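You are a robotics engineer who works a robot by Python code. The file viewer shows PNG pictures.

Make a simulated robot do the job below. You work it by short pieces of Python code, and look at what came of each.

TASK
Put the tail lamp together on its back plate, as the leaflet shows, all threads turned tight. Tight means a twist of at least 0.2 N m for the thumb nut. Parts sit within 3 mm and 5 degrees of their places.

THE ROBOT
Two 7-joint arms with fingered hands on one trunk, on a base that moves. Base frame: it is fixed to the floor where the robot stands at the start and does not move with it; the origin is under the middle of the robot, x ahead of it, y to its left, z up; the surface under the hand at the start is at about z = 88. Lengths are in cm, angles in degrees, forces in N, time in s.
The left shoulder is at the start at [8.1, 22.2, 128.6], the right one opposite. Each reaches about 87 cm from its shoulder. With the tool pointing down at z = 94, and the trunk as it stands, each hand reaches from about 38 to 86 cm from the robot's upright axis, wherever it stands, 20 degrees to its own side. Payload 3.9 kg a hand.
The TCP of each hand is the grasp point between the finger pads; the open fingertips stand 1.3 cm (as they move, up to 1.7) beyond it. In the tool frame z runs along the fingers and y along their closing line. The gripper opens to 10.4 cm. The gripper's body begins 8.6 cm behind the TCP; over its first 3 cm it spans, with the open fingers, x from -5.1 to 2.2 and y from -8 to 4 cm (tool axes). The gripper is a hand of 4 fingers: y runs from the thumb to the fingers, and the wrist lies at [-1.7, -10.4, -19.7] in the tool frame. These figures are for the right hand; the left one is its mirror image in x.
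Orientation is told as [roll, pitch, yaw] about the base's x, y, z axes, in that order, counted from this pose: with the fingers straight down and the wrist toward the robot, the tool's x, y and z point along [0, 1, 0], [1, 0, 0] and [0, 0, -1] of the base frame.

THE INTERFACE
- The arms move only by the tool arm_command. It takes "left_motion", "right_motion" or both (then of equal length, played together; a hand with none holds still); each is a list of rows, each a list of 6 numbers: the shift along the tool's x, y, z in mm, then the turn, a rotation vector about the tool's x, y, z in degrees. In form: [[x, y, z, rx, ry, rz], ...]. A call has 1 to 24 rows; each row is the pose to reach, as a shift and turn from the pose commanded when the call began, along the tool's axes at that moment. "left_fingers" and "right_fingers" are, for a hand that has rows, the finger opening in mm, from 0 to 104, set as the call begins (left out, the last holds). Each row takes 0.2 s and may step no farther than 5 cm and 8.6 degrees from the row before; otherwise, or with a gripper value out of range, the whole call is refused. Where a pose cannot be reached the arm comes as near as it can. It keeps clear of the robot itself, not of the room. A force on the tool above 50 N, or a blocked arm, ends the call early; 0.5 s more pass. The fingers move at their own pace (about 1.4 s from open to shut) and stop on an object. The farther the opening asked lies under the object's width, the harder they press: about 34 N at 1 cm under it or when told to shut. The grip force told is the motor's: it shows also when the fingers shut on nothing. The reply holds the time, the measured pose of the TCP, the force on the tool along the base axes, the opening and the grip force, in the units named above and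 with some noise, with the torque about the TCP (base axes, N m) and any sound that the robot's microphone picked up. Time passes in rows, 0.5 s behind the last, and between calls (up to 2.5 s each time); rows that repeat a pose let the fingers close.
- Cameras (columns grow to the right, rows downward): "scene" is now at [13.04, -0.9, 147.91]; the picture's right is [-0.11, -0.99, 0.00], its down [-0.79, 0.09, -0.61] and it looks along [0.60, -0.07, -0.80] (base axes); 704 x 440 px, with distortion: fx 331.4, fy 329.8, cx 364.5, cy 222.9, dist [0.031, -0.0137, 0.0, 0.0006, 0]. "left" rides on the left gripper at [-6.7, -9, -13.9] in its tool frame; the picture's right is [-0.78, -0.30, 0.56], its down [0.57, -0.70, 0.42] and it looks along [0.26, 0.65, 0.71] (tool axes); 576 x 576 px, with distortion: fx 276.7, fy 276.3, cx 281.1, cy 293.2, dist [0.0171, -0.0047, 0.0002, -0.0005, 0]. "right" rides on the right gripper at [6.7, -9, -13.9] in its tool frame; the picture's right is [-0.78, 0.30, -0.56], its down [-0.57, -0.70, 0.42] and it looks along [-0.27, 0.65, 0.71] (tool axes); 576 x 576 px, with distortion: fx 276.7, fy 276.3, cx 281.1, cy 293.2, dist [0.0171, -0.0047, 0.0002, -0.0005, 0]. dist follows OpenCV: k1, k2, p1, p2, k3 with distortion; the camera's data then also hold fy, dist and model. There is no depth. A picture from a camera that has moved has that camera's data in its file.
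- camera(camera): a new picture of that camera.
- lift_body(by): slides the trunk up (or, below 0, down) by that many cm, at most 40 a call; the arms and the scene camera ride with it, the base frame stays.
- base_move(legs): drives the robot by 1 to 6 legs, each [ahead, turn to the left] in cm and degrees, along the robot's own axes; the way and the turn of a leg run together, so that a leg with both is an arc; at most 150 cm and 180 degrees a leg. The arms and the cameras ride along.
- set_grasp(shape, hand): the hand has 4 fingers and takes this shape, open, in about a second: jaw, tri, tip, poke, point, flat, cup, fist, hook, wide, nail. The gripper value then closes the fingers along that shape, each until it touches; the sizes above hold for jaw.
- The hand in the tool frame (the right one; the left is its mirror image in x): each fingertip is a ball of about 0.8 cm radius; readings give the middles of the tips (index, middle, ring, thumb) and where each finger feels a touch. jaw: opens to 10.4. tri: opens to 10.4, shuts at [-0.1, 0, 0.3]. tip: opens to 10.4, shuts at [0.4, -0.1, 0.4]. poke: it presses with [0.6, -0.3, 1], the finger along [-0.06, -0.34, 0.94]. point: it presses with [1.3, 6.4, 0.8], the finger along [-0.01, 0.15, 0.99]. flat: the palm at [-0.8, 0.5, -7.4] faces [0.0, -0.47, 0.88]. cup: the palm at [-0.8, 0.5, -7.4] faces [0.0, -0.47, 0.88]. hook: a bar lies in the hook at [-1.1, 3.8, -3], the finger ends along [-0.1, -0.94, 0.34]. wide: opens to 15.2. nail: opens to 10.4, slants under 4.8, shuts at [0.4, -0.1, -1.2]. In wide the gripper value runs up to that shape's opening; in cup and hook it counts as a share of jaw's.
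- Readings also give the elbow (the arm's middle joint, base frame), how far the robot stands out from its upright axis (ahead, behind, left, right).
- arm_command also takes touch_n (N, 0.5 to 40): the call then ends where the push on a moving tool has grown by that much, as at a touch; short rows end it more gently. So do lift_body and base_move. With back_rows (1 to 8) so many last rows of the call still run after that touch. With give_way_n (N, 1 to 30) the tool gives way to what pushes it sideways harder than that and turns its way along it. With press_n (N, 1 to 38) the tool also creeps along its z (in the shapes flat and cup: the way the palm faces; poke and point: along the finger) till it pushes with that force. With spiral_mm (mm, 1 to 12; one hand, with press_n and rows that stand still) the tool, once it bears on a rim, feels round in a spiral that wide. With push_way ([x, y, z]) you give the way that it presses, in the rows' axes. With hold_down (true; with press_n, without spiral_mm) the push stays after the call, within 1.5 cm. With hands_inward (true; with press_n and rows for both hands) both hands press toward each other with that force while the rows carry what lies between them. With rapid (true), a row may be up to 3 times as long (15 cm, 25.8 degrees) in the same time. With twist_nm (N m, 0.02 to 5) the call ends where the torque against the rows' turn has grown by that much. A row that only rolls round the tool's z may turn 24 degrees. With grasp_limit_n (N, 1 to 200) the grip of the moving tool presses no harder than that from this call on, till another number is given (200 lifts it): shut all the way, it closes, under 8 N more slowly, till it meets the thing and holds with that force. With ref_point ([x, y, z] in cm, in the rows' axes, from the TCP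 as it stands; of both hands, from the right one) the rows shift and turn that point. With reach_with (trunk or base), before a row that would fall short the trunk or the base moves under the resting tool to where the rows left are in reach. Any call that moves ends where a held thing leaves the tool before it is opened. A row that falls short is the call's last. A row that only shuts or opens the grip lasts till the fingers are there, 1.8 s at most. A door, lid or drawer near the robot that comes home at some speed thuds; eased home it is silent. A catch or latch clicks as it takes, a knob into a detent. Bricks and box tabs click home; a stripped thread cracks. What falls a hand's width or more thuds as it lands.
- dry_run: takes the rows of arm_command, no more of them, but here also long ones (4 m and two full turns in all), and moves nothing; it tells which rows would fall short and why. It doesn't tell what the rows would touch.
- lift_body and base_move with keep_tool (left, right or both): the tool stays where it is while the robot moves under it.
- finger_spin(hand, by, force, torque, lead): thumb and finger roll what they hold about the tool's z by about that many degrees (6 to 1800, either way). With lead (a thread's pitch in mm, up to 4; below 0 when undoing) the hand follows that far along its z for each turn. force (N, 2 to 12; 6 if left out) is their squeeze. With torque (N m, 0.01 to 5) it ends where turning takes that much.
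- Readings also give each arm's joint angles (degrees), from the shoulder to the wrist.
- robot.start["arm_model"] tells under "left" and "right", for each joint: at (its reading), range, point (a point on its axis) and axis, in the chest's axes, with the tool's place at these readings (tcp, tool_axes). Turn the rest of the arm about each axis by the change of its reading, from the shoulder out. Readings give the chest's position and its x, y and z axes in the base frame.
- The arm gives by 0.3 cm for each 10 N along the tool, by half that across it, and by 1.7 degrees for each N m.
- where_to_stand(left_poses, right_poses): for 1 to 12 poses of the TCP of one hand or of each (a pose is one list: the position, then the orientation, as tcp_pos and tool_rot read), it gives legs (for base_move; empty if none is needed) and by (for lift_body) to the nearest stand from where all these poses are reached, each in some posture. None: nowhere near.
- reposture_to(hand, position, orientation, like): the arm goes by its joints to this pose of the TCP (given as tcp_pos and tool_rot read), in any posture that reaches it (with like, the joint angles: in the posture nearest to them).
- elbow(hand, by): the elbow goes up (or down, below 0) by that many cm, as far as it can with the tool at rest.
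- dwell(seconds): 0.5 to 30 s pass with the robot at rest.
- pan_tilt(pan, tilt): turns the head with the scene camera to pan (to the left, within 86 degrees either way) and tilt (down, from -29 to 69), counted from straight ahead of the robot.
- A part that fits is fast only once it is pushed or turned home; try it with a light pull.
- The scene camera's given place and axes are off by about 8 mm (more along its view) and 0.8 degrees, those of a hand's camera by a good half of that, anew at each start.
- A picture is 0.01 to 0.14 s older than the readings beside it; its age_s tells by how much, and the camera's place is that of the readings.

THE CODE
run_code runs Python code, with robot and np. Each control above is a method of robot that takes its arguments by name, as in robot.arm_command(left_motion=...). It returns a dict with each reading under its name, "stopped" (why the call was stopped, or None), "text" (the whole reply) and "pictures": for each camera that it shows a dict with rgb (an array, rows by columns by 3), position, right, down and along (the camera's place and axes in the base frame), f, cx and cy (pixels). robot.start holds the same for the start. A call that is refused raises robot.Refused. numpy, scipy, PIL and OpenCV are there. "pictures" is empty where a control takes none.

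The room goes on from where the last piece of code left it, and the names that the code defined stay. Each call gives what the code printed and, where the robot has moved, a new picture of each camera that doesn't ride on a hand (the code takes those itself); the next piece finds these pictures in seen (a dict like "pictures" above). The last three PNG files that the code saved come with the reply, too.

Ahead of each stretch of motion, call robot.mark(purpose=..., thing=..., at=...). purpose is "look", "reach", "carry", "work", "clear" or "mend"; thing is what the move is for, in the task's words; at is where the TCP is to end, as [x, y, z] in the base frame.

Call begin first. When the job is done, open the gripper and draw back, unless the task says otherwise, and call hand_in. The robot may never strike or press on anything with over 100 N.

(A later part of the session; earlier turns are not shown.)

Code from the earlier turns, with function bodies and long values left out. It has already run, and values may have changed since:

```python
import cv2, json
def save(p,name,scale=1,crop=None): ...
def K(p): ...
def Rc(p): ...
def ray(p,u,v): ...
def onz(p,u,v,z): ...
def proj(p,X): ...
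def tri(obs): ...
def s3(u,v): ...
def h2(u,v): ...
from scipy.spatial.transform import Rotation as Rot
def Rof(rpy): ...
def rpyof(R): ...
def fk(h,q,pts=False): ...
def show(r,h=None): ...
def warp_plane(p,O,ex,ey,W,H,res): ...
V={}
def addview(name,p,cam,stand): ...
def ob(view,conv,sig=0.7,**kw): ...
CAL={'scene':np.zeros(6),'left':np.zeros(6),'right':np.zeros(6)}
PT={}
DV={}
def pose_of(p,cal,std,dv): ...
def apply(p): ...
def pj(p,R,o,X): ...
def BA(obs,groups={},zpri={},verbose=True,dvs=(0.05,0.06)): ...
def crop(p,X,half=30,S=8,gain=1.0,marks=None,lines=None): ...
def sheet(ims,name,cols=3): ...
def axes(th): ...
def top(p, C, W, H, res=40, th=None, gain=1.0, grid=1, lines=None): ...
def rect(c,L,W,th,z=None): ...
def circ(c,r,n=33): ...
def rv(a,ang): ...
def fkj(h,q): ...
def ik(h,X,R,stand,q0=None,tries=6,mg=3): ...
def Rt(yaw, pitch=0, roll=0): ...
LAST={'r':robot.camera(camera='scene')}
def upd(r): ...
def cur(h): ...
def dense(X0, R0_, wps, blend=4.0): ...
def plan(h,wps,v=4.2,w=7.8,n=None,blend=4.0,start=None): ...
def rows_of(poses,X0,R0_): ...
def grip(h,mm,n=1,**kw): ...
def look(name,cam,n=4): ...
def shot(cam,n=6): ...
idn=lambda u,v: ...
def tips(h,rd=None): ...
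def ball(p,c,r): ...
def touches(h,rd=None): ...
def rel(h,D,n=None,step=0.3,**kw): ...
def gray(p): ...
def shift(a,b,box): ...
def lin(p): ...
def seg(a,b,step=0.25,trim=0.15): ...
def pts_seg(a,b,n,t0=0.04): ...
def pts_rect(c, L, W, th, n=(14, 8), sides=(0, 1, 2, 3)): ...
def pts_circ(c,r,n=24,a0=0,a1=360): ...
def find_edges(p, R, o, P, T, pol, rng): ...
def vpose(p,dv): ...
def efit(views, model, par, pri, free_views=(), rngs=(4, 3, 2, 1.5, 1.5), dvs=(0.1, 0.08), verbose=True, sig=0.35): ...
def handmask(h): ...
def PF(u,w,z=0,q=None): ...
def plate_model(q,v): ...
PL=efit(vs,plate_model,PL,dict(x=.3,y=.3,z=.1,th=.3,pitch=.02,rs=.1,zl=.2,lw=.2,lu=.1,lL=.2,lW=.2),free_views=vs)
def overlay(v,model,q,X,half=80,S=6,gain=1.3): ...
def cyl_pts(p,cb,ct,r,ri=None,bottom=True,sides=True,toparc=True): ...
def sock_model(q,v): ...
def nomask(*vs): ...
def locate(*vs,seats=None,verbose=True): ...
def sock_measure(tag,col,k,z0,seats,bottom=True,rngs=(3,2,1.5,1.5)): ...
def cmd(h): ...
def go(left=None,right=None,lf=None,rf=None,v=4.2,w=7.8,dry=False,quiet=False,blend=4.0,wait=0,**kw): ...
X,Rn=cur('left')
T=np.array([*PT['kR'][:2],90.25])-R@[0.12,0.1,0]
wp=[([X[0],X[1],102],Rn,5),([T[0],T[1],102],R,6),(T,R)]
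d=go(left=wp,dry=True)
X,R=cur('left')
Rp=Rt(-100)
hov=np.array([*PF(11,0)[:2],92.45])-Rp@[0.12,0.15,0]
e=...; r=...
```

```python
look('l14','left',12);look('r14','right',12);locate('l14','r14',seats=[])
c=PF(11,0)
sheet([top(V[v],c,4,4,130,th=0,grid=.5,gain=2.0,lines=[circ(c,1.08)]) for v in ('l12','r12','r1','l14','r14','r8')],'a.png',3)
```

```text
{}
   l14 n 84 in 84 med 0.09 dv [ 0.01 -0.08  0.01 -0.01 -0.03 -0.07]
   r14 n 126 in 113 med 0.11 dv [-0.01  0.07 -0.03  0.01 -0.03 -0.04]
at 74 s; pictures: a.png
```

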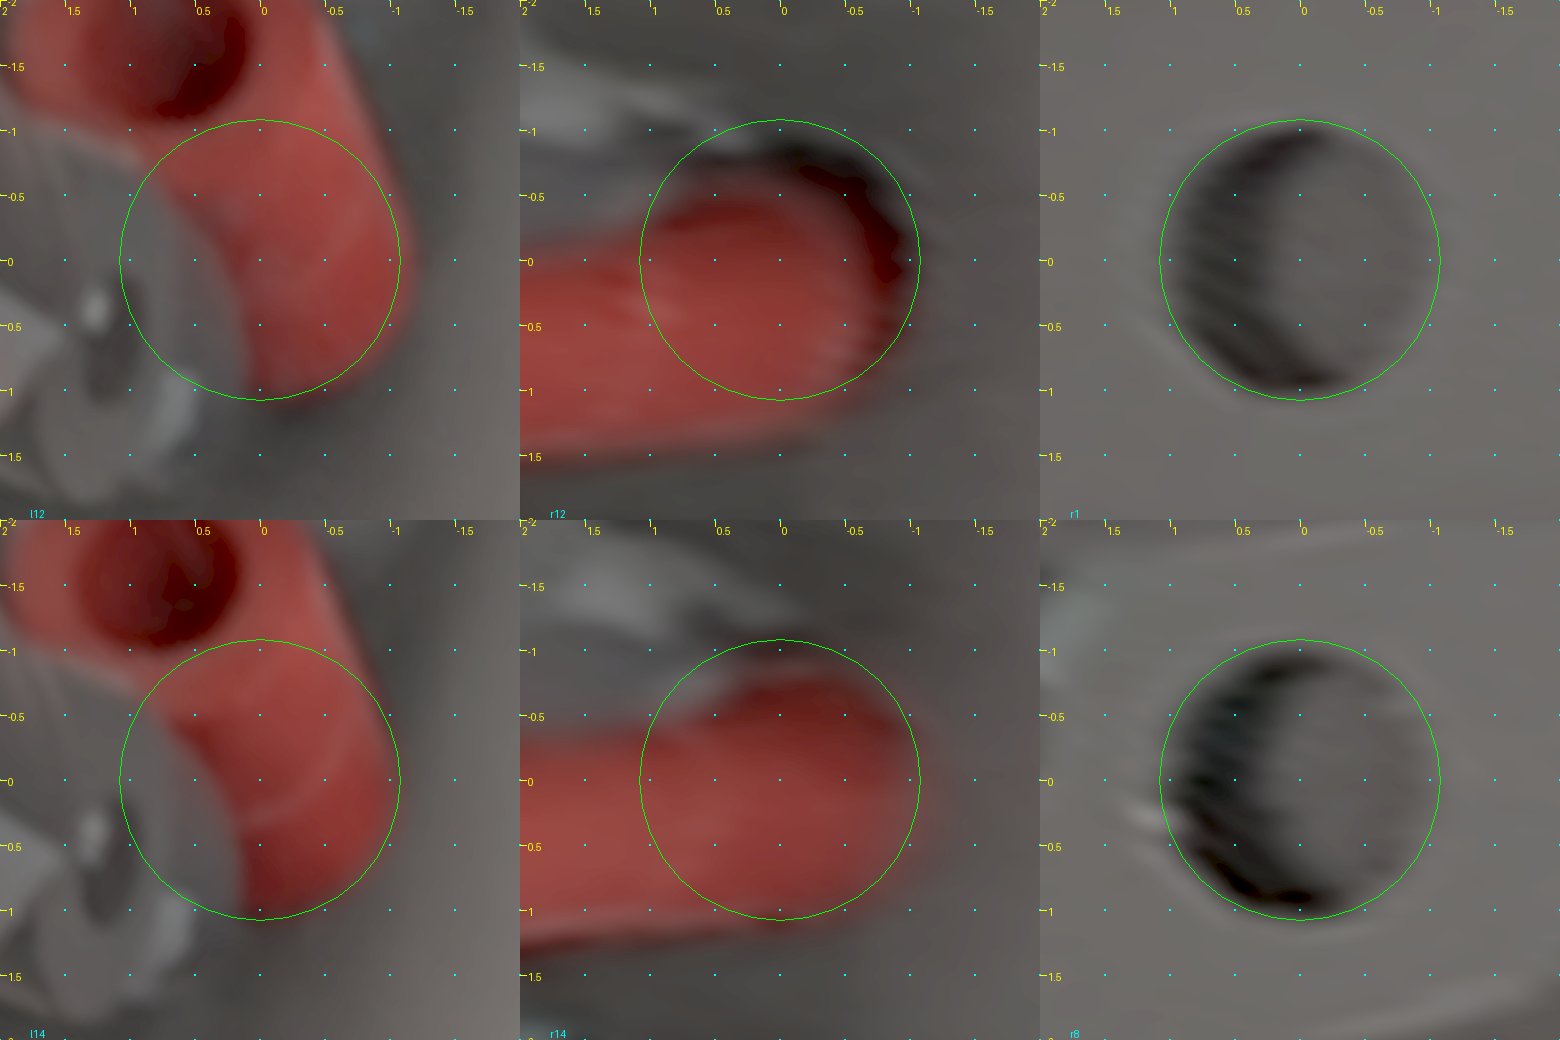

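```python
r=rel('left',[[0.03,-0.11,0.02],[0.03,-0.11,0.0],[0.03,-0.11,-0.9]],step=0.18,touch_n=3.5)
e=sock_measure('15','R',1,r['left_tcp_pos'][2]-2.1,[],bottom=False)
```

```text
{'clock': 76.0, 'stopped': "stopped in row 7 (left hand): the force on the tool changed by as much as was asked; the commanded pose now lies on the row's line, as far along as the tool got", 'robot x, y, heading': [57.64, 57.03, -85.4], 'chest position': [58.08, 56.75, 134.32]}
left pos [61.94 11.17 91.53] rot [   0.     0.  -100.1] F [1.7 0.9 2.1] T [-0.02 -0.04  0.02] gap 1.06 grip 10.0 q [ 20.7  32.6 -65.1 112.3  -0.6 -70.4  63. ]
  > left_touch: [[-0.45, 0.89, 0.31], [0.57, 0.42, 0.65], -, [-0.05, -0.96, 0.29]]
  > left joints allow a turn about the tool's z of: [240.0, -80.0]
  > heard: snap
  > stops so far: 1
  > stopped in row 7 (left hand): the force on the tool changed by as much as was asked; the commanded pose now lies on the row's line, as far along as the tool got
{}
   l15 n 84 in 84 med 0.12 dv [-0.04 -0.02  0.07  0.02 -0.01  0.01]
   r15 n 126 in 115 med 0.12 dv [-0.01  0.06 -0.02  0.01 -0.02 -0.04]
{'x': '61.807+-0.025', 'y': '11.345+-0.034', 'z': '89.525+-0.020', 'tx': '-0.018+-0.030', 'ty': '-0.003+-0.037'}
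   l15 n 33 in 29 med 0.13 dv [-0.04 -0.02  0.07  0.02 -0.01  0.01]
   r15 n 38 in 36 med 0.22 dv [-0.01  0.06 -0.02  0.01 -0.02 -0.04]
offset from seat [ 0.04 -0.01 -0.44]
at 76 s; pictures: scene, a.png
```

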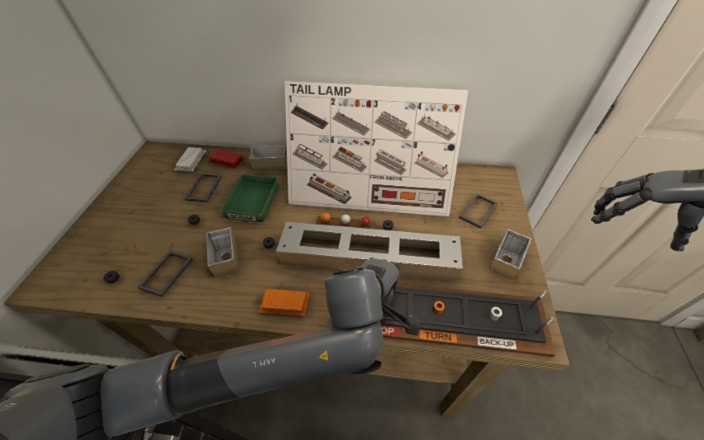

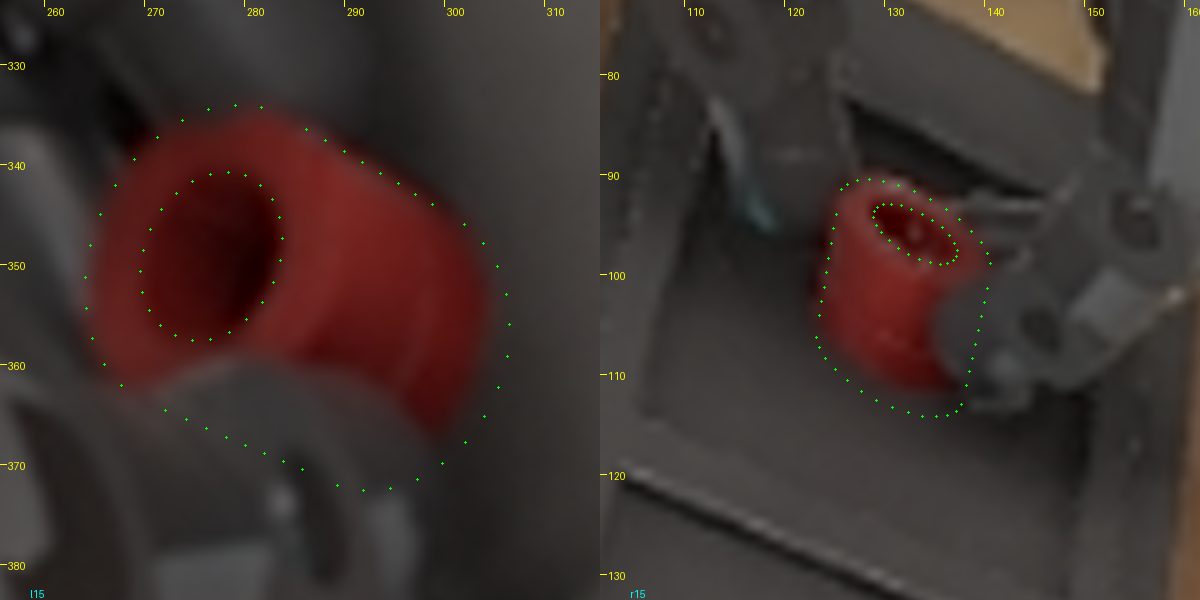

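```python
def refl_model(q,v):
    c=[q['x'],q['y'],q['z']]
    return [(*pts_rect(c,q['L'],q['W'],q['th'],(20,12)),1,8),(*pts_rect(c,q['L']-2*q['t'],q['W']-2*q['t'],q['th'],(20,12)),-1,8)]
RA=dict(x=35.2,y=-5.9,z=92.4,th=68.8,L=9.6,W=5.4,t=0.25)
RA=efit(['ps','pr5','r1','ps5','l3','s7'],refl_model,RA,dict(x=.5,y=.5,z=.5,th=3,L=.3,W=.3,t=.1),rngs=(3,2,1.5,1.2,1.2))
RB={**RA,'x':99.4,'y':4.7,'th':118}
RB=efit(['pl5','ps5','s7','l11','pr'],refl_model,RB,dict(x=.5,y=.5,z=.2,th=3),rngs=(4,3,2,1.5,1.2,1.2))
sheet([overlay(v,refl_model,q,[q['x'],q['y'],q['z']-1],50,5) for v,q in (('ps',RA),('r1',RA),('l3',RA),('pl5',RB),('s7',RB),('pr',RB))],'a.png',3)
```

```text
{'x': '35.304+-0.006', 'y': '-5.728+-0.009', 'z': '92.525+-0.011', 'th': '68.224+-0.117', 'L': '9.631+-0.018', 'W': '5.408+-0.014', 't': '0.314+-0.009'}
   ps n 122 in 120 med 0.06 dv [ 0.01 -0.02  0.06 -0.01  0.02  0.01]
   pr5 n 48 in 48 med 0.12 dv [ 0.    0.01 -0.04 -0.02 -0.   -0.01]
   r1 n 128 in 128 med 0.17 dv [ 0.05 -0.04 -0.03  0.08 -0.03 -0.05]
   ps5 n 108 in 107 med 0.12 dv [-0.04  0.02  0.04 -0.01 -0.03  0.05]
   l3 n 75 in 58 med 0.37 dv [-0.1   0.02 -0.01  0.   -0.02  0.04]
   s7 n 128 in 113 med 0.30 dv None
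{'x': '99.645+-0.012', 'y': '4.896+-0.007', 'z': '92.555+-0.019', 'th': '118.717+-0.144'}
   pl5 n 125 in 121 med 0.28 dv [-0.01 -0.01 -0.02  0.01 -0.    0.01]
   ps5 n 122 in 106 med 0.25 dv [-0.04  0.02  0.04 -0.01 -0.03  0.05]
   s7 n 112 in 107 med 0.17 dv None
   l11 n 24 in 24 med 0.15 dv None
   pr n 123 in 110 med 0.20 dv [-0.02  0.01  0.01 -0.03 -0.04  0.02]
at 76 s; pictures: a.png
```

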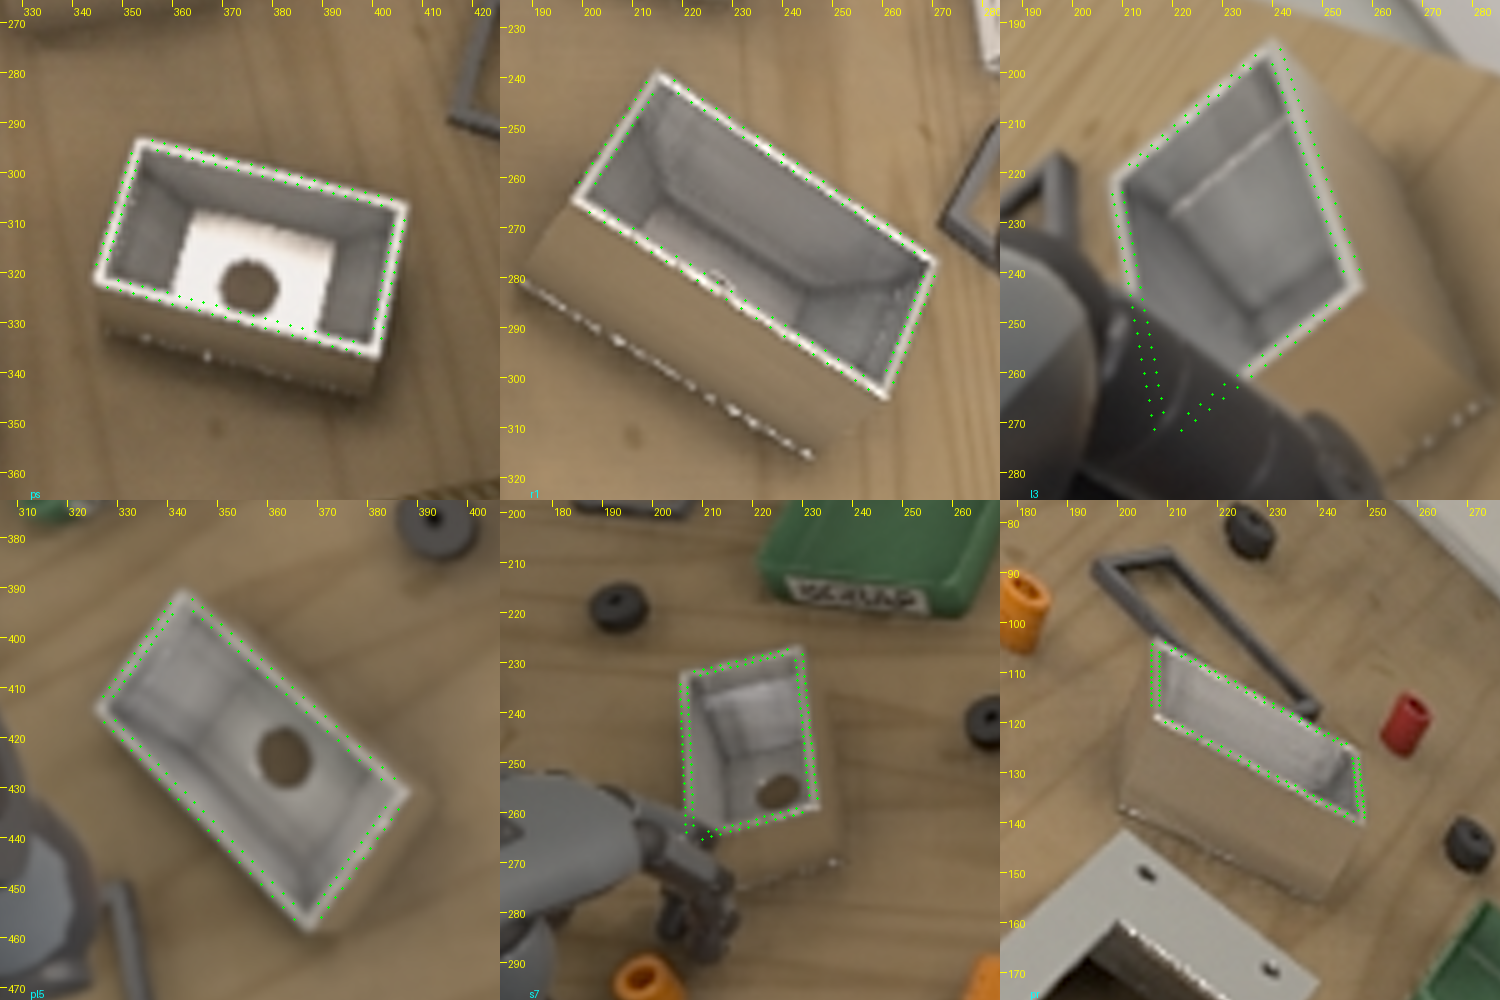

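```python
X,Rn=cur('left')
for yaw in (RB['th']-270,RB['th']-90):
    R=Rt(yaw);T=np.array([RB['x'],RB['y'],91.5])
    d=go(left=[([X[0],X[1],103],Rn,5),([T[0],T[1],101],R,5),(T,R)],dry=True)
    b=ik('left',T,R,(58,56.8,-85.4,134.3),q0=LAST['r']['left_joint angles']);print(b[0],b[1],b[2][3])
robot.mark(purpose='reach',thing='reflector',at=[35.3,-5.7,91.5])
r=upd(robot.set_grasp(shape='tri',hand='right'));show(r,'right')
d=go(right=[([RA['x'],RA['y'],101],Rt(RA['th']-90),5),([RA['x'],RA['y'],91.5],Rt(RA['th']-90))],dry=True)
```

```text
16 rows: every row is in reach
left fingertips at the last pose, as now bent (base frame): [[98.1, 5.0, 91.2], [99.6, 3.6, 91.1], [101.4, 2.5, 98.0], [101.0, 5.8, 91.2]]
0.000586467438243399 [ 41.76  72.04 -62.83  77.96 123.9  -48.45 -74.05] [106.75  38.76 128.81]
22 rows: every row is in reach
left fingertips at the last pose, as now bent (base frame): [[101.2, 4.8, 91.2], [99.7, 6.2, 91.1], [97.9, 7.3, 98.0], [98.3, 4.0, 91.2]]
0.015245440857738183 [  26.01   13.66   -9.27   67.58  -14.06 -110.64  118.55] [ 87.13  35.9  110.32]
{'clock': 76.8, 'stopped': None, 'robot x, y, heading': [57.64, 57.03, -85.4], 'chest position': [58.09, 56.75, 134.33]}
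right pos [ 20.05  -2.1  107.23] rot [ -0.3  -0.2 -25.2] F [-0.7  0.5  1. ] T [-0.01  0.01 -0.01] gap 10.38 grip 0.0 q [ 21.7  42.3  14.1  86.9  71.7 -99.1 -56.3]
  > left_touch: [[-0.49, 0.89, 0.3], [0.53, 0.46, 0.83], -, [-0.12, -0.96, 0.33]]
  > stops so far: 1
8 rows: every row is in reach
right fingertips at the last pose, as now bent (base frame): [[41.2, -6.8, 91.2], [40.5, -9.0, 91.1], [33.4, -8.2, 96.5], [29.7, -3.5, 91.4]]
at 77 s; pictures: scene
```

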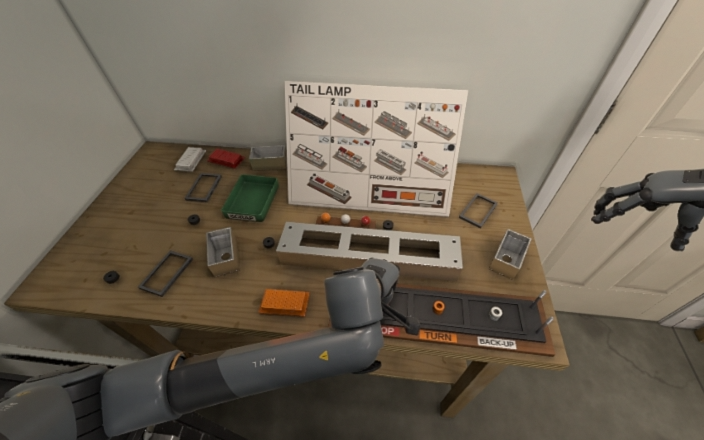

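```python
X,Rn=cur('left');RL=Rt(RB['th']-270);TL_=np.array([RB['x'],RB['y'],91.6]);RR=Rt(RA['th']-90);TR_=np.array([RA['x'],RA['y'],91.6])
r=go(left=[([X[0],X[1],103],Rn,4),([TL_[0],TL_[1],101],RL,5),(TL_,RL)],right=[([TR_[0],TR_[1],102],RR,5),(TR_,RR)],lf=74,rf=74,wait=1)
look('l16','left');look('r16','right')
save(V['l16'],'l.png',1.5);save(V['r16'],'r.png',1.5)
sheet([overlay(v,refl_model,q,(288,350),100,4) for v,q in (('l16',RB),('r16',RA))],'a.png',2)
```

```text
{'clock': 82.0, 'stopped': None, 'robot x, y, heading': [57.64, 57.03, -85.4], 'chest position': [58.12, 56.72, 134.33]}
left pos [99.61  4.93 91.37] rot [   0.     0.2 -151.3] F [-0.2 -0.3  0.4] T [-0.02  0.    0.01] gap 7.19 grip 0.0 q [ 23.9  62.1 -32.6  79.  101.5 -60.1 -67.1]
right pos [35.4  -5.86 91.57] rot [  0.    0.1 -22.1] F [-0.3  0.5  0.1] T [ 0.03 -0.01  0.01] gap 7.56 grip 0.1 q [ 24.5  27.4  -5.4  75.4  60.5 -78.3 -59.4]
  > left joints allow a turn about the tool's z of: [120.0, -240.0]
  > right joints allow a turn about the tool's z of: [200.0, -50.0]
  > stops so far: 1
17 rows; off by {'left': array([-0.03,  0.03, -0.23]), 'right': array([ 0.1 , -0.13, -0.03])} elbows [105.66, 41.45, 122.33] [25.62, 31.97, 112.31]
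at 82 s; pictures: scene, l.png, r.png, a.png
```

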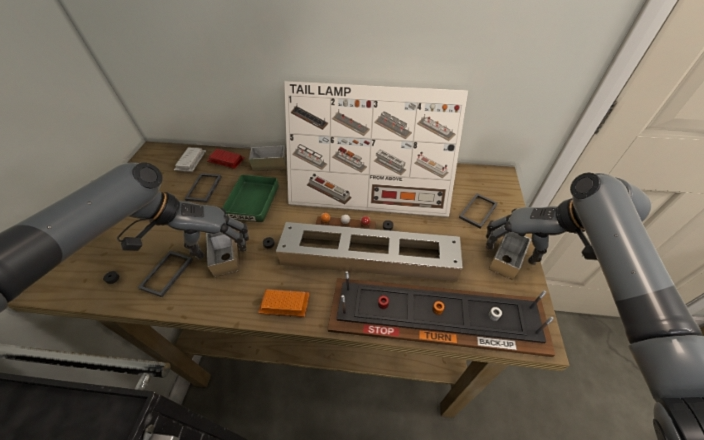

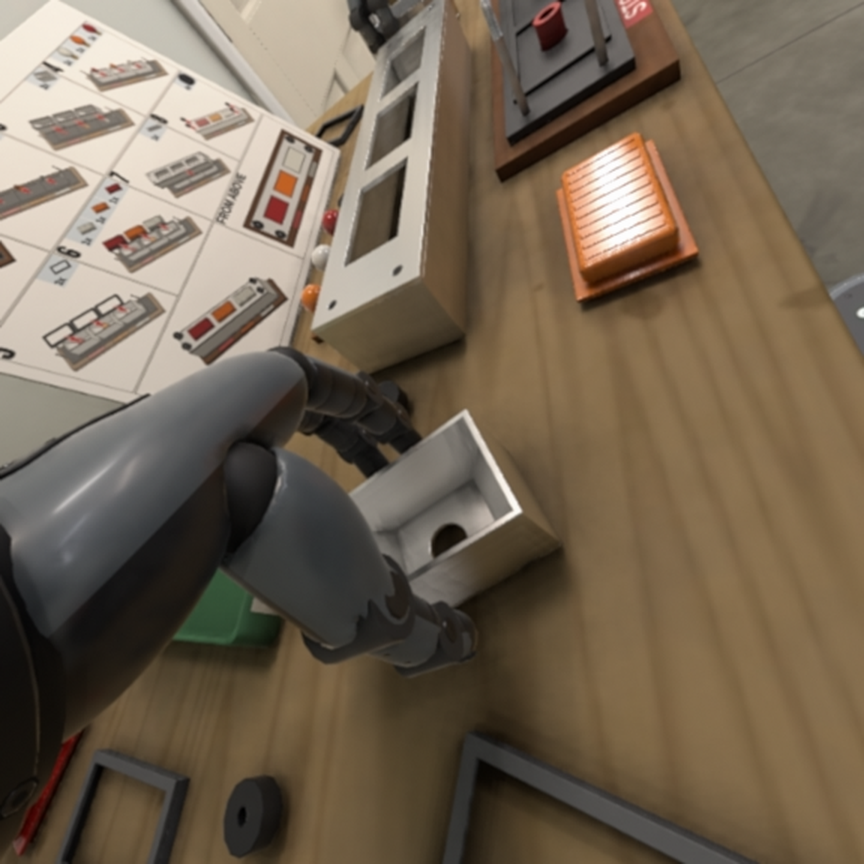

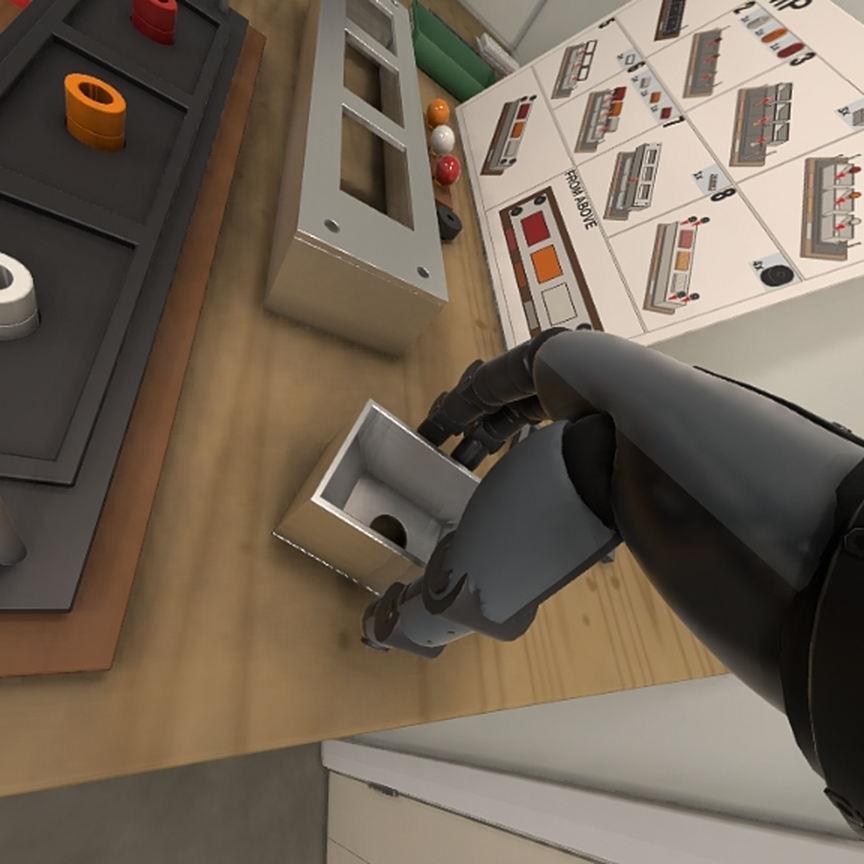

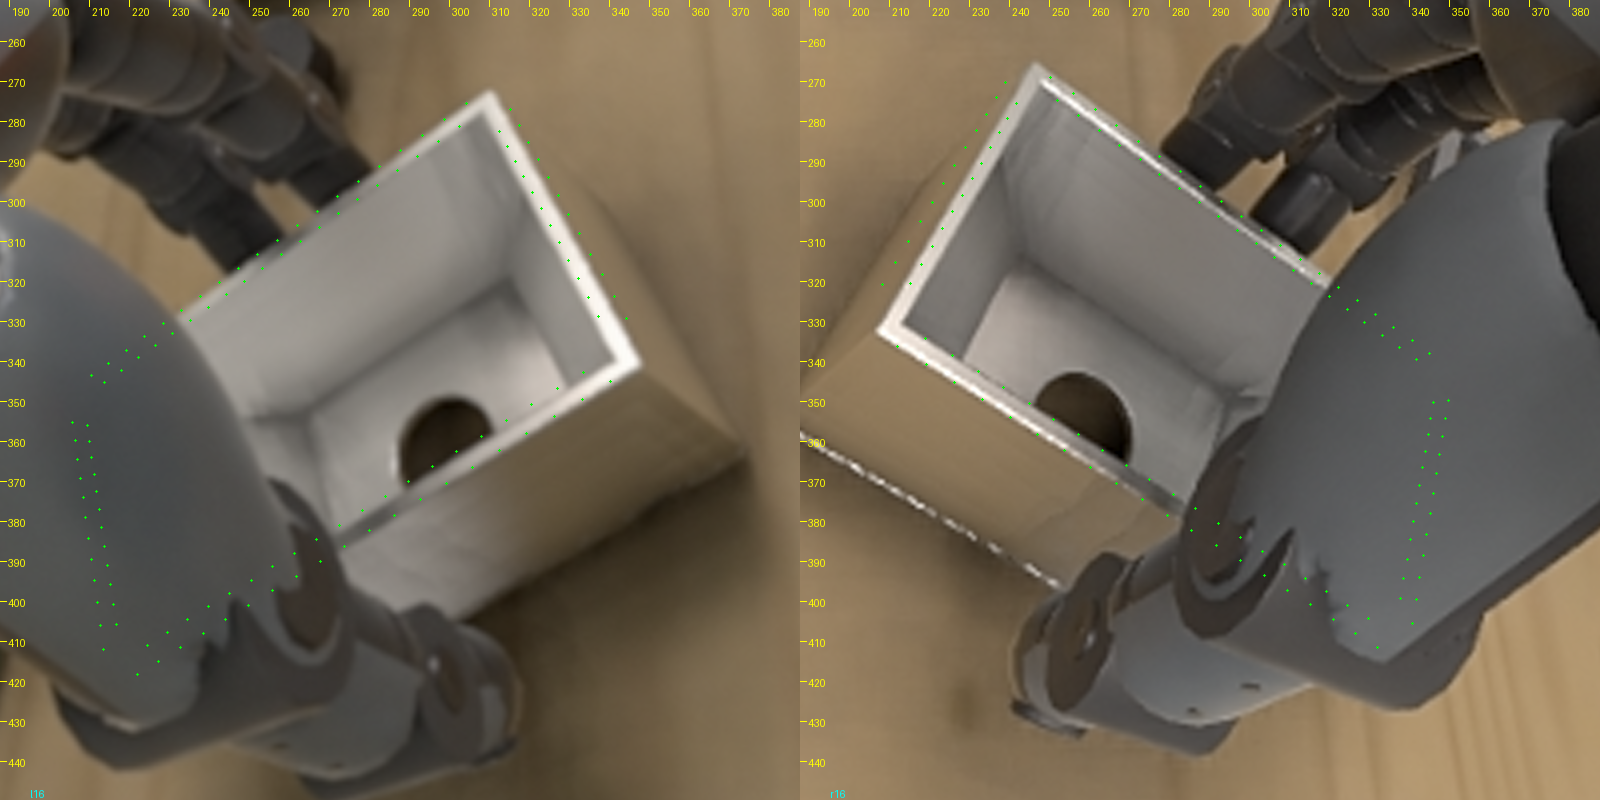

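```python
def xf(q,M):
    R=rv([1,0,0],np.radians(q.get('rx',0)))@rv([0,1,0],np.radians(q.get('ry',0)))@rv([0,0,1],np.radians(q['th']));c=np.array([q['x'],q['y'],q['z']])
    return [(P@R.T+c,T@R.T,pol,ms) for P,T,pol,ms in M]
def local_cam(q,v):
    q0=q.get('_q0',q);return rv([0,0,1],np.radians(-q0['th']))@(V[v]['o0']-[q0['x'],q0['y'],q0['z']])
def facing(c,L,W): return [i for i,t in enumerate([c[0]>L/2+1,c[1]>W/2+1,c[0]<-L/2-1,c[1]<-W/2-1]) if t]
def refl6(q,v):
    L,W,H,t=q['L'],q['W'],q['H'],q['t'];c=local_cam(q,v)
    M=[(*pts_rect([0,0,H],L,W,0,(20,12)),1,8),(*pts_rect([0,0,H],L-2*t,W-2*t,0,(20,12)),-1,8),(*pts_circ([0,0,q['hf']],q['rh'],24),-1,12)]
    s=facing(c,L,W)
    if s and q.get('bot',1): M.append((*pts_rect([0,0,0],L,W,0,(16,10),s),0,5))
    return xf(q,M)
def thumbmask(h,poly):
    m=np.zeros((576,576),np.uint8);cv2.fillPoly(m,[np.array(poly)],1);return (m if h=='left' else m[:,::-1]).astype(bool)
TM=[(0,305),(100,258),(190,226),(210,262),(205,305),(240,335),(262,370),(280,395),(305,395),(320,420),(300,450),(215,445),(145,382),(50,500),(0,576)]
for v,h in (('l16','left'),('r16','right')): V[v]['mask']=thumbmask(h,TM)
def Q0(q): q=dict(q);q['_q0']={k:q[k] for k in 'x y z th'.split()};return q
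RF=Q0(dict(x=RA['x'],y=RA['y'],z=88.15,th=RA['th'],L=9.6,W=5.4,H=4.38,t=.3,hf=.25,rh=1.08,rx=0,ry=0))
RF=efit(['ps','pr5','r1','ps5','r16'],refl6,RF,dict(x=.2,y=.2,z=.3,th=1,L=.1,W=.1,H=.3,t=.05,hf=.2,rh=.1),free_views=['r16'],rngs=(3,2,1.5,1.2,1.2))
RB6=efit(['l16'],refl6,Q0({**RF,'x':RB['x'],'y':RB['y'],'th':RB['th']}),dict(x=.2,y=.2,z=.3,th=1,H=.3,t=.05,hf=.2,rh=.1),rngs=(3,2,1.5,1.2,1.2))
sheet([overlay(v,refl6,q,(288,350),100,4) for v,q in (('l16',RB6),('r16',RF))],'a.png',2)
r=upd(robot.arm_command(left_motion=[[0]*6],right_motion=[[0]*6],left_fingers=0,right_fingers=0,grasp_limit_n=12));show(r)
```

```text
{'x': '35.315+-0.007', 'y': '-5.729+-0.008', 'z': '88.133+-0.029', 'th': '68.275+-0.106', 'L': '9.619+-0.017', 'W': '5.418+-0.013', 'H': '4.356+-0.027', 't': '0.304+-0.008', 'hf': '0.086+-0.035', 'rh': '1.047+-0.011'}
   ps n 162 in 158 med 0.08 dv [ 0.01 -0.02  0.06 -0.01  0.02  0.01]
   pr5 n 79 in 67 med 0.10 dv [ 0.    0.01 -0.04 -0.02 -0.   -0.01]
   r1 n 151 in 147 med 0.14 dv [ 0.05 -0.04 -0.03  0.08 -0.03 -0.05]
   ps5 n 158 in 136 med 0.17 dv [-0.04  0.02  0.04 -0.01 -0.03  0.05]
   r16 n 96 in 71 med 0.16 dv [-0.16 -0.06  0.07 -0.   -0.05  0.  ]
{'x': '99.708+-0.020', 'y': '4.792+-0.023', 'z': '88.002+-0.079', 'th': '118.704+-0.192', 'H': '4.525+-0.052', 't': '0.273+-0.010', 'hf': '0.209+-0.061', 'rh': '1.035+-0.014'}
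   l16 n 81 in 74 med 0.14 dv None
{'clock': 83.8, 'stopped': None, 'robot x, y, heading': [57.64, 57.03, -85.4], 'chest position': [58.11, 56.73, 134.33]}
left pos [99.64  4.97 91.38] rot [   0.     0.1 -151.2] F [-0.4 -0.7 -0.5] T [-0.02  0.    0.  ] gap 4.81 grip 11.8 q [ 23.8  62.2 -32.6  79.1 101.4 -60.1 -67. ]
right pos [35.39 -5.84 91.56] rot [  0.    0.1 -22.1] F [-0.4 -0.6  0.6] T [-0.01  0.02  0.01] gap 4.73 grip 12.0 q [ 24.5  27.4  -5.4  75.4  60.5 -78.3 -59.4]
  > left_mean force: [0.0, 0.1, 0.09]
  > left_touch: [[-0.88, 2.5, 0.37], [1.07, 2.61, 0.42], -, [0.05, -2.78, 0.33]]
  > right_mean force: [-0.3, -0.04, -0.18]
  > right_touch: [[0.86, 2.3, 0.33], [-1.04, 2.37, 0.39], -, [0.06, -3.1, 0.31]]
  > left joints allow a turn about the tool's z of: [120.0, -240.0]
  > right joints allow a turn about the tool's z of: [200.0, -50.0]
  > stops so far: 1
at 84 s; pictures: scene, a.png
```

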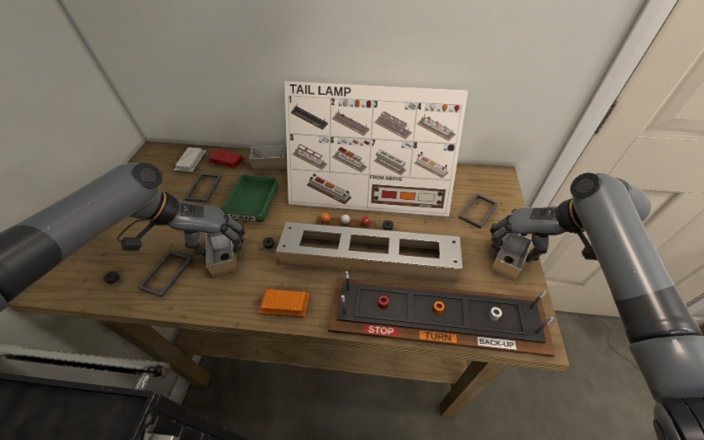

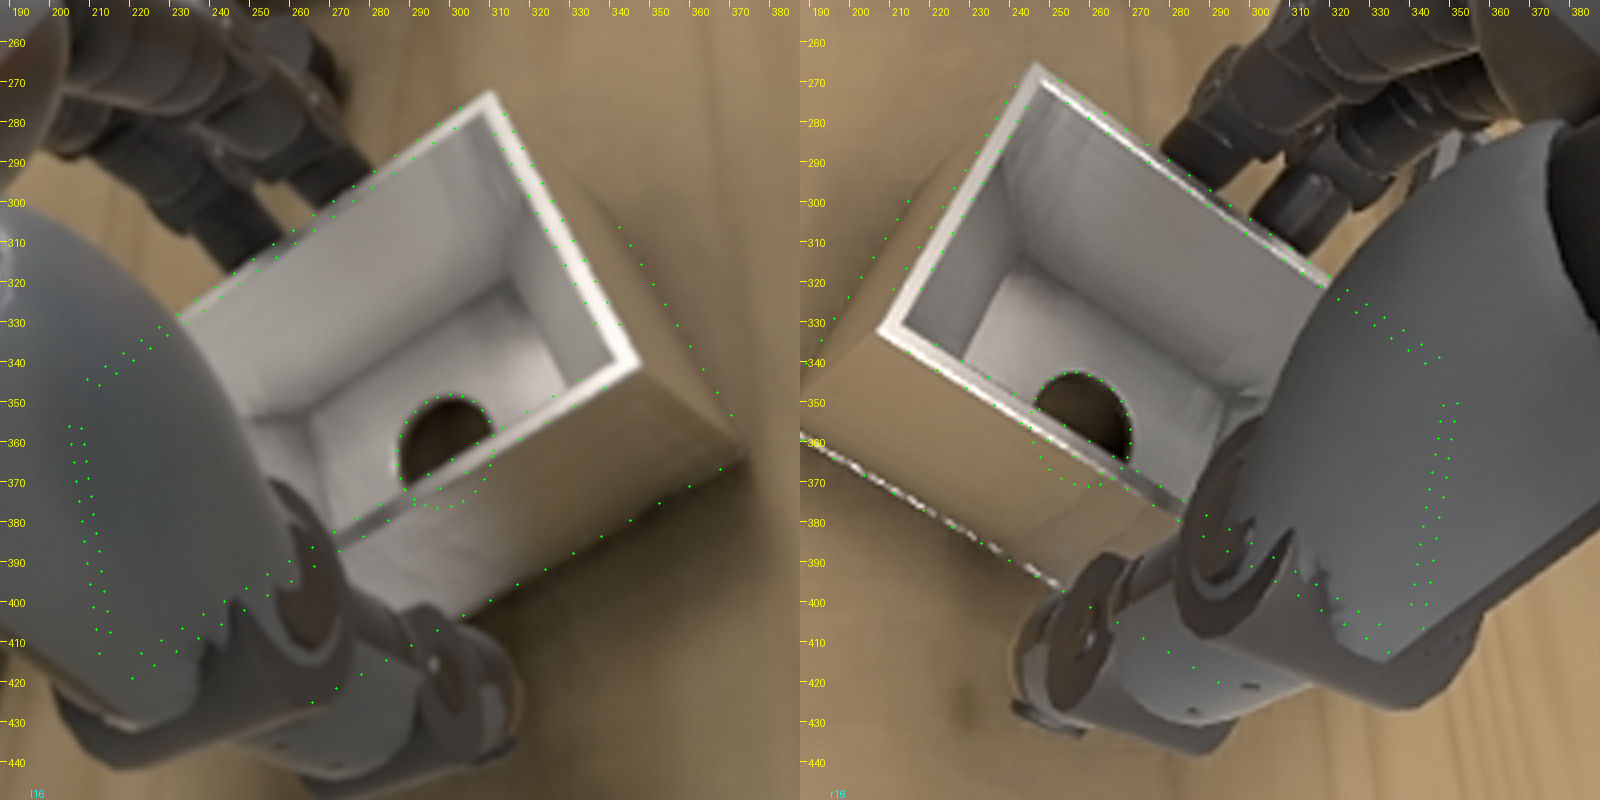

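```python
def toolpose(v):
    p=V[v];h=p['cam'];R=Rc(p)@RCT[h].T;return np.array(p['position'])-R@TCT[h],R
RCT={};TCT={}
for h in ('left','right'):
    vs=[p for p in V.values() if p['cam']==h and 'tcp' in p]
    Rn=Rot.from_matrix([p['tcp'][h][1].T@p['R0'] for p in vs]).mean().as_matrix();tn=np.mean([p['tcp'][h][1].T@(p['o0']-p['tcp'][h][0]) for p in vs],0)
    RCT[h]=Rn@Rot.from_rotvec(np.radians(CAL[h][3:])).as_matrix();TCT[h]=tn+Rn@CAL[h][:3];print(h,tn,TCT[h])
def qR(q): return rv([1,0,0],np.radians(q.get('rx',0)))@rv([0,1,0],np.radians(q.get('ry',0)))@rv([0,0,1],np.radians(q['th']))
def qX(q): return np.array([q['x'],q['y'],q['z']])
def inhand(q,v):
    X,R=toolpose(v);return R.T@(qX(q)-X),R.T@qR(q)
def q_from(q,X,R):
    a=Rot.from_matrix(R).as_euler('XYZ',degrees=True);return Q0({**q,'x':X[0],'y':X[1],'z':X[2],'rx':a[0],'ry':a[1],'th':a[2]})
def predicted(q,ih,v):
    X,R=toolpose(v);return q_from(q,X+R@ih[0],R@ih[1])
def hand_for(ih,X,th):
    R=rv([0,0,1],np.radians(th))@ih[1].T;return np.array(X)-R@ih[0],R
TM2=[(0,305),(100,258),(190,226),(210,262),(205,305),(240,330),(265,365),(280,385),(300,390),(310,410),(295,435),(215,440),(145,382),(50,500),(0,576)]
RF.update(L=9.61,W=5.41,H=4.4,t=.295,hf=.17,rh=1.045)
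look('l17','left');look('r17','right')
for v,h in (('l17','left'),('r17','right')): V[v]['mask']=thumbmask(h,TM2)
DV['r17']=DV['r16'];apply(V['r17'])
P6=dict(x=.3,y=.3,z=.1,th=2,rx=.5,ry=.5)
qa=efit(['r17'],refl6,Q0({**RF,'z':88.1}),P6,rngs=(4,3,2,1.5,1.2));qb=efit(['l17'],refl6,Q0({**RF,'x':RB6['x'],'y':RB6['y'],'th':RB6['th'],'z':88.1}),P6,rngs=(4,3,2,1.5,1.2))
ihA=inhand(qa,'r17');ihB=inhand(qb,'l17');print(ihA[0],ihB[0])
XA,RA_=hand_for(ihA,PF(-11,0,2.2),PL['th']);print(XA,rpyof(RA_))
Xr,Rr=cur('right');Xl,Rl=cur('left')
robot.mark(purpose='carry',thing='reflector',at=(XA-[0,0,2.2]).round(1).tolist())
r=go(right=[([Xr[0],Xr[1],103],Rr,5),([XA[0],XA[1],103],RA_,3),(XA,RA_)],left=[([Xl[0],Xl[1],104],Rl,6),([78,7,104],Rl)])
look('l18','left');look('r18','right');look('s18','scene')
save(V['l18'],'l.png',1.5);save(V['r18'],'r.png',1.5)
```

```text
left [ -6.71  -8.91 -13.96] [ -7.27  -9.15 -14.3 ]
right [  6.84  -8.79 -13.82] [  6.73  -9.2  -13.92]
{'x': '35.233+-0.047', 'y': '-5.798+-0.030', 'z': '88.054+-0.061', 'th': '67.767+-0.301', 'rx': '-0.212+-0.222', 'ry': '0.084+-0.358'}
   r17 n 51 in 28 med 0.30 dv [-0.16 -0.06  0.07 -0.   -0.05  0.  ]
{'x': '99.975+-0.021', 'y': '4.901+-0.027', 'z': '88.156+-0.036', 'th': '117.655+-0.228', 'rx': '0.408+-0.188', 'ry': '-0.378+-0.180'}
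   l17 n 78 in 70 med 0.20 dv None
[0.04 0.13 3.59] [ 0.1  -0.25  3.21]
[39.76 10.05 95.75] [  0.19   0.08 -85.89]
{'clock': 87.2, 'stopped': None, 'robot x, y, heading': [57.64, 57.03, -85.4], 'chest position': [58.13, 56.86, 134.17]}
left pos [ 77.97   6.83 104.01] rot [  -0.1   -0.1 -151.2] F [-0.1  0.3 -1.6] T [ 0.01 -0.03 -0.02] gap 4.75 grip 11.9 q [ 29.8  66.6 -39.1 119.7  80.5 -55.9 -18.1]
right pos [39.94 10.14 95.72] rot [  0.3   0.2 -86. ] F [-0.2  1.  -1. ] T [0.01 0.   0.01] gap 4.64 grip 12.1 q [-15.5  13.2 -17.5 127.2  -2.9 -73.7  19. ]
  > left_touch: [[-0.99, 2.48, 0.35], [1.1, 2.53, 0.39], -, [-0.06, -2.88, 0.38]]
  > right_touch: [[0.9, 2.25, 0.34], [-1.14, 2.28, 0.39], -, [0.13, -3.07, 0.24]]
  > left joints allow a turn about the tool's z of: [170.0, -110.0]
  > right joints allow a turn about the tool's z of: [50.0, -250.0]
  > stops so far: 1
14 rows; off by {'left': array([-0.03, -0.17,  0.01]), 'right': array([ 0.18,  0.09, -0.03])} elbows [106.44, 40.34, 124.99] [30.7, 53.28, 106.34]
at 87 s; pictures: scene, l.png, r.png
```

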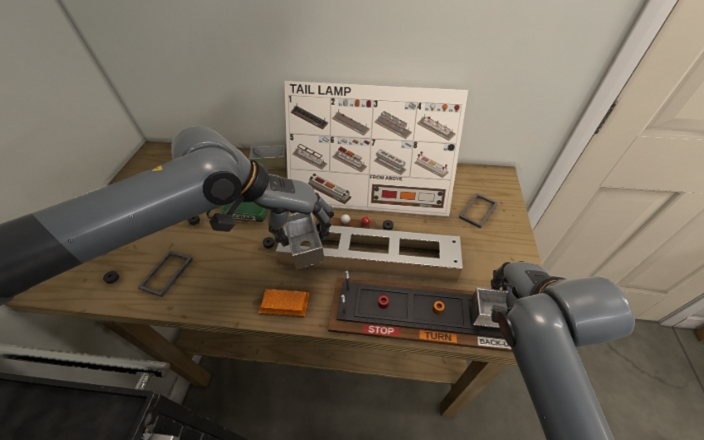

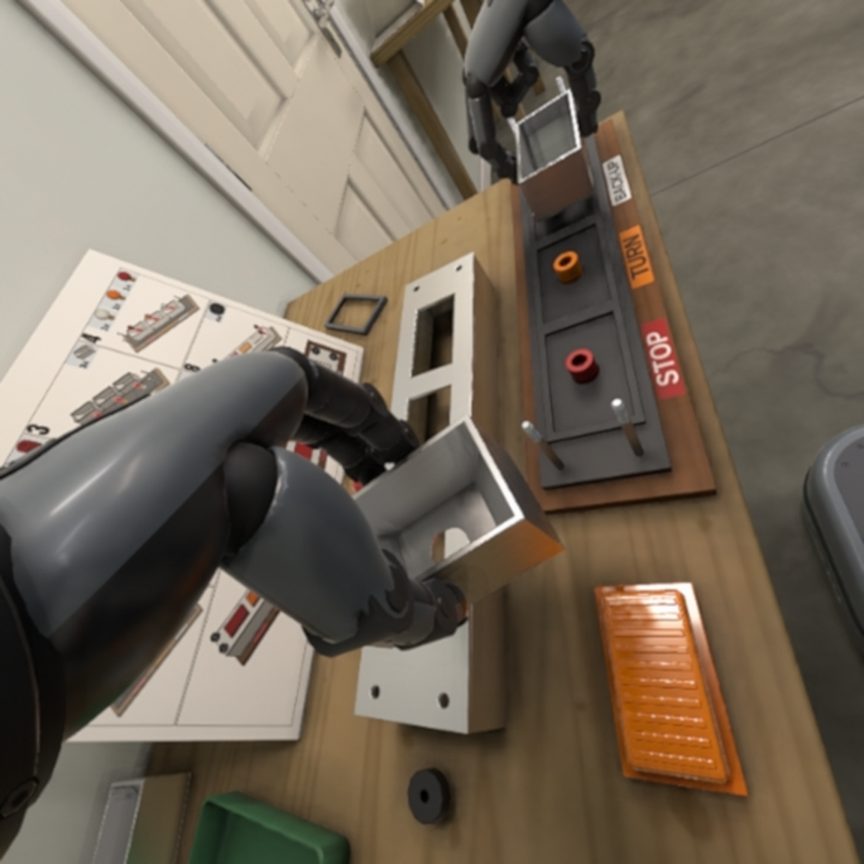

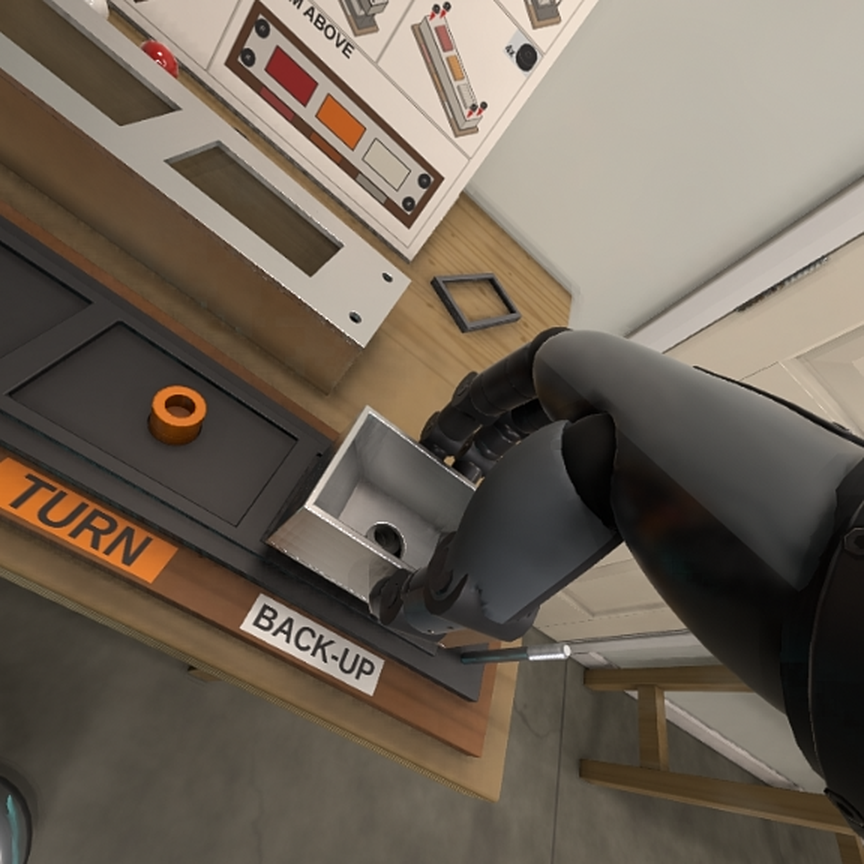

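```python
SEATS=[]
V['r18']['mask']=thumbmask('right',TM2)
locate('l18','r18','s18',seats=[])
q=predicted(RF,ihA,'r18');print({k:round(q[k],2) for k in 'x y z th rx ry'.split()})
P6=dict(x=.3,y=.3,z=.3,th=2,rx=1.5,ry=1.5)
q=efit(['r18','l18','s18'],refl6,q,P6,rngs=(4,3,2,1.5,1.2,1.2))
print('offset',qX(q)-PF(-11,0),q['th']-PL['th'])
sheet([overlay('r18',refl6,q,qX(q)+[0,0,2],90,4),overlay('l18',refl6,q,qX(q)+[0,0,2],45,8),overlay('s18',refl6,q,qX(q)+[0,0,2],30,12),crop(V['r18'],qX(q),20,18,1.6,lines=[circ(PF(-11,0,1.75),1),circ(PF(-11,0,1.75),.55)])],'a.png',2)
```

```text
{}
   l18 n 126 in 114 med 0.15 dv [ 0.11 -0.05  0.09 -0.02  0.04  0.04]
   r18 n 76 in 76 med 0.18 dv [-0.06 -0.05 -0.08  0.01 -0.02  0.03]
   s18 n 117 in 89 med 0.27 dv [-0.05 -0.    0.06  0.02 -0.02  0.1 ]
{'x': np.float64(39.78), 'y': np.float64(10.24), 'z': np.float64(92.31), 'th': np.float64(3.74), 'rx': np.float64(0.22), 'ry': np.float64(-0.04)}
{'x': '39.851+-0.010', 'y': '10.694+-0.012', 'z': '92.295+-0.013', 'th': '3.306+-0.138', 'rx': '0.830+-0.140', 'ry': '-0.362+-0.118'}
   r18 n 96 in 80 med 0.25 dv [-0.06 -0.05 -0.08  0.01 -0.02  0.03]
   l18 n 145 in 108 med 0.28 dv [ 0.11 -0.05  0.09 -0.02  0.04  0.04]
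   s18 n 78 in 74 med 0.18 dv [-0.05 -0.    0.06  0.02 -0.02  0.1 ]
offset [0.03 0.77 2.33] -0.4040114328193596
at 87 s; pictures: a.png
```

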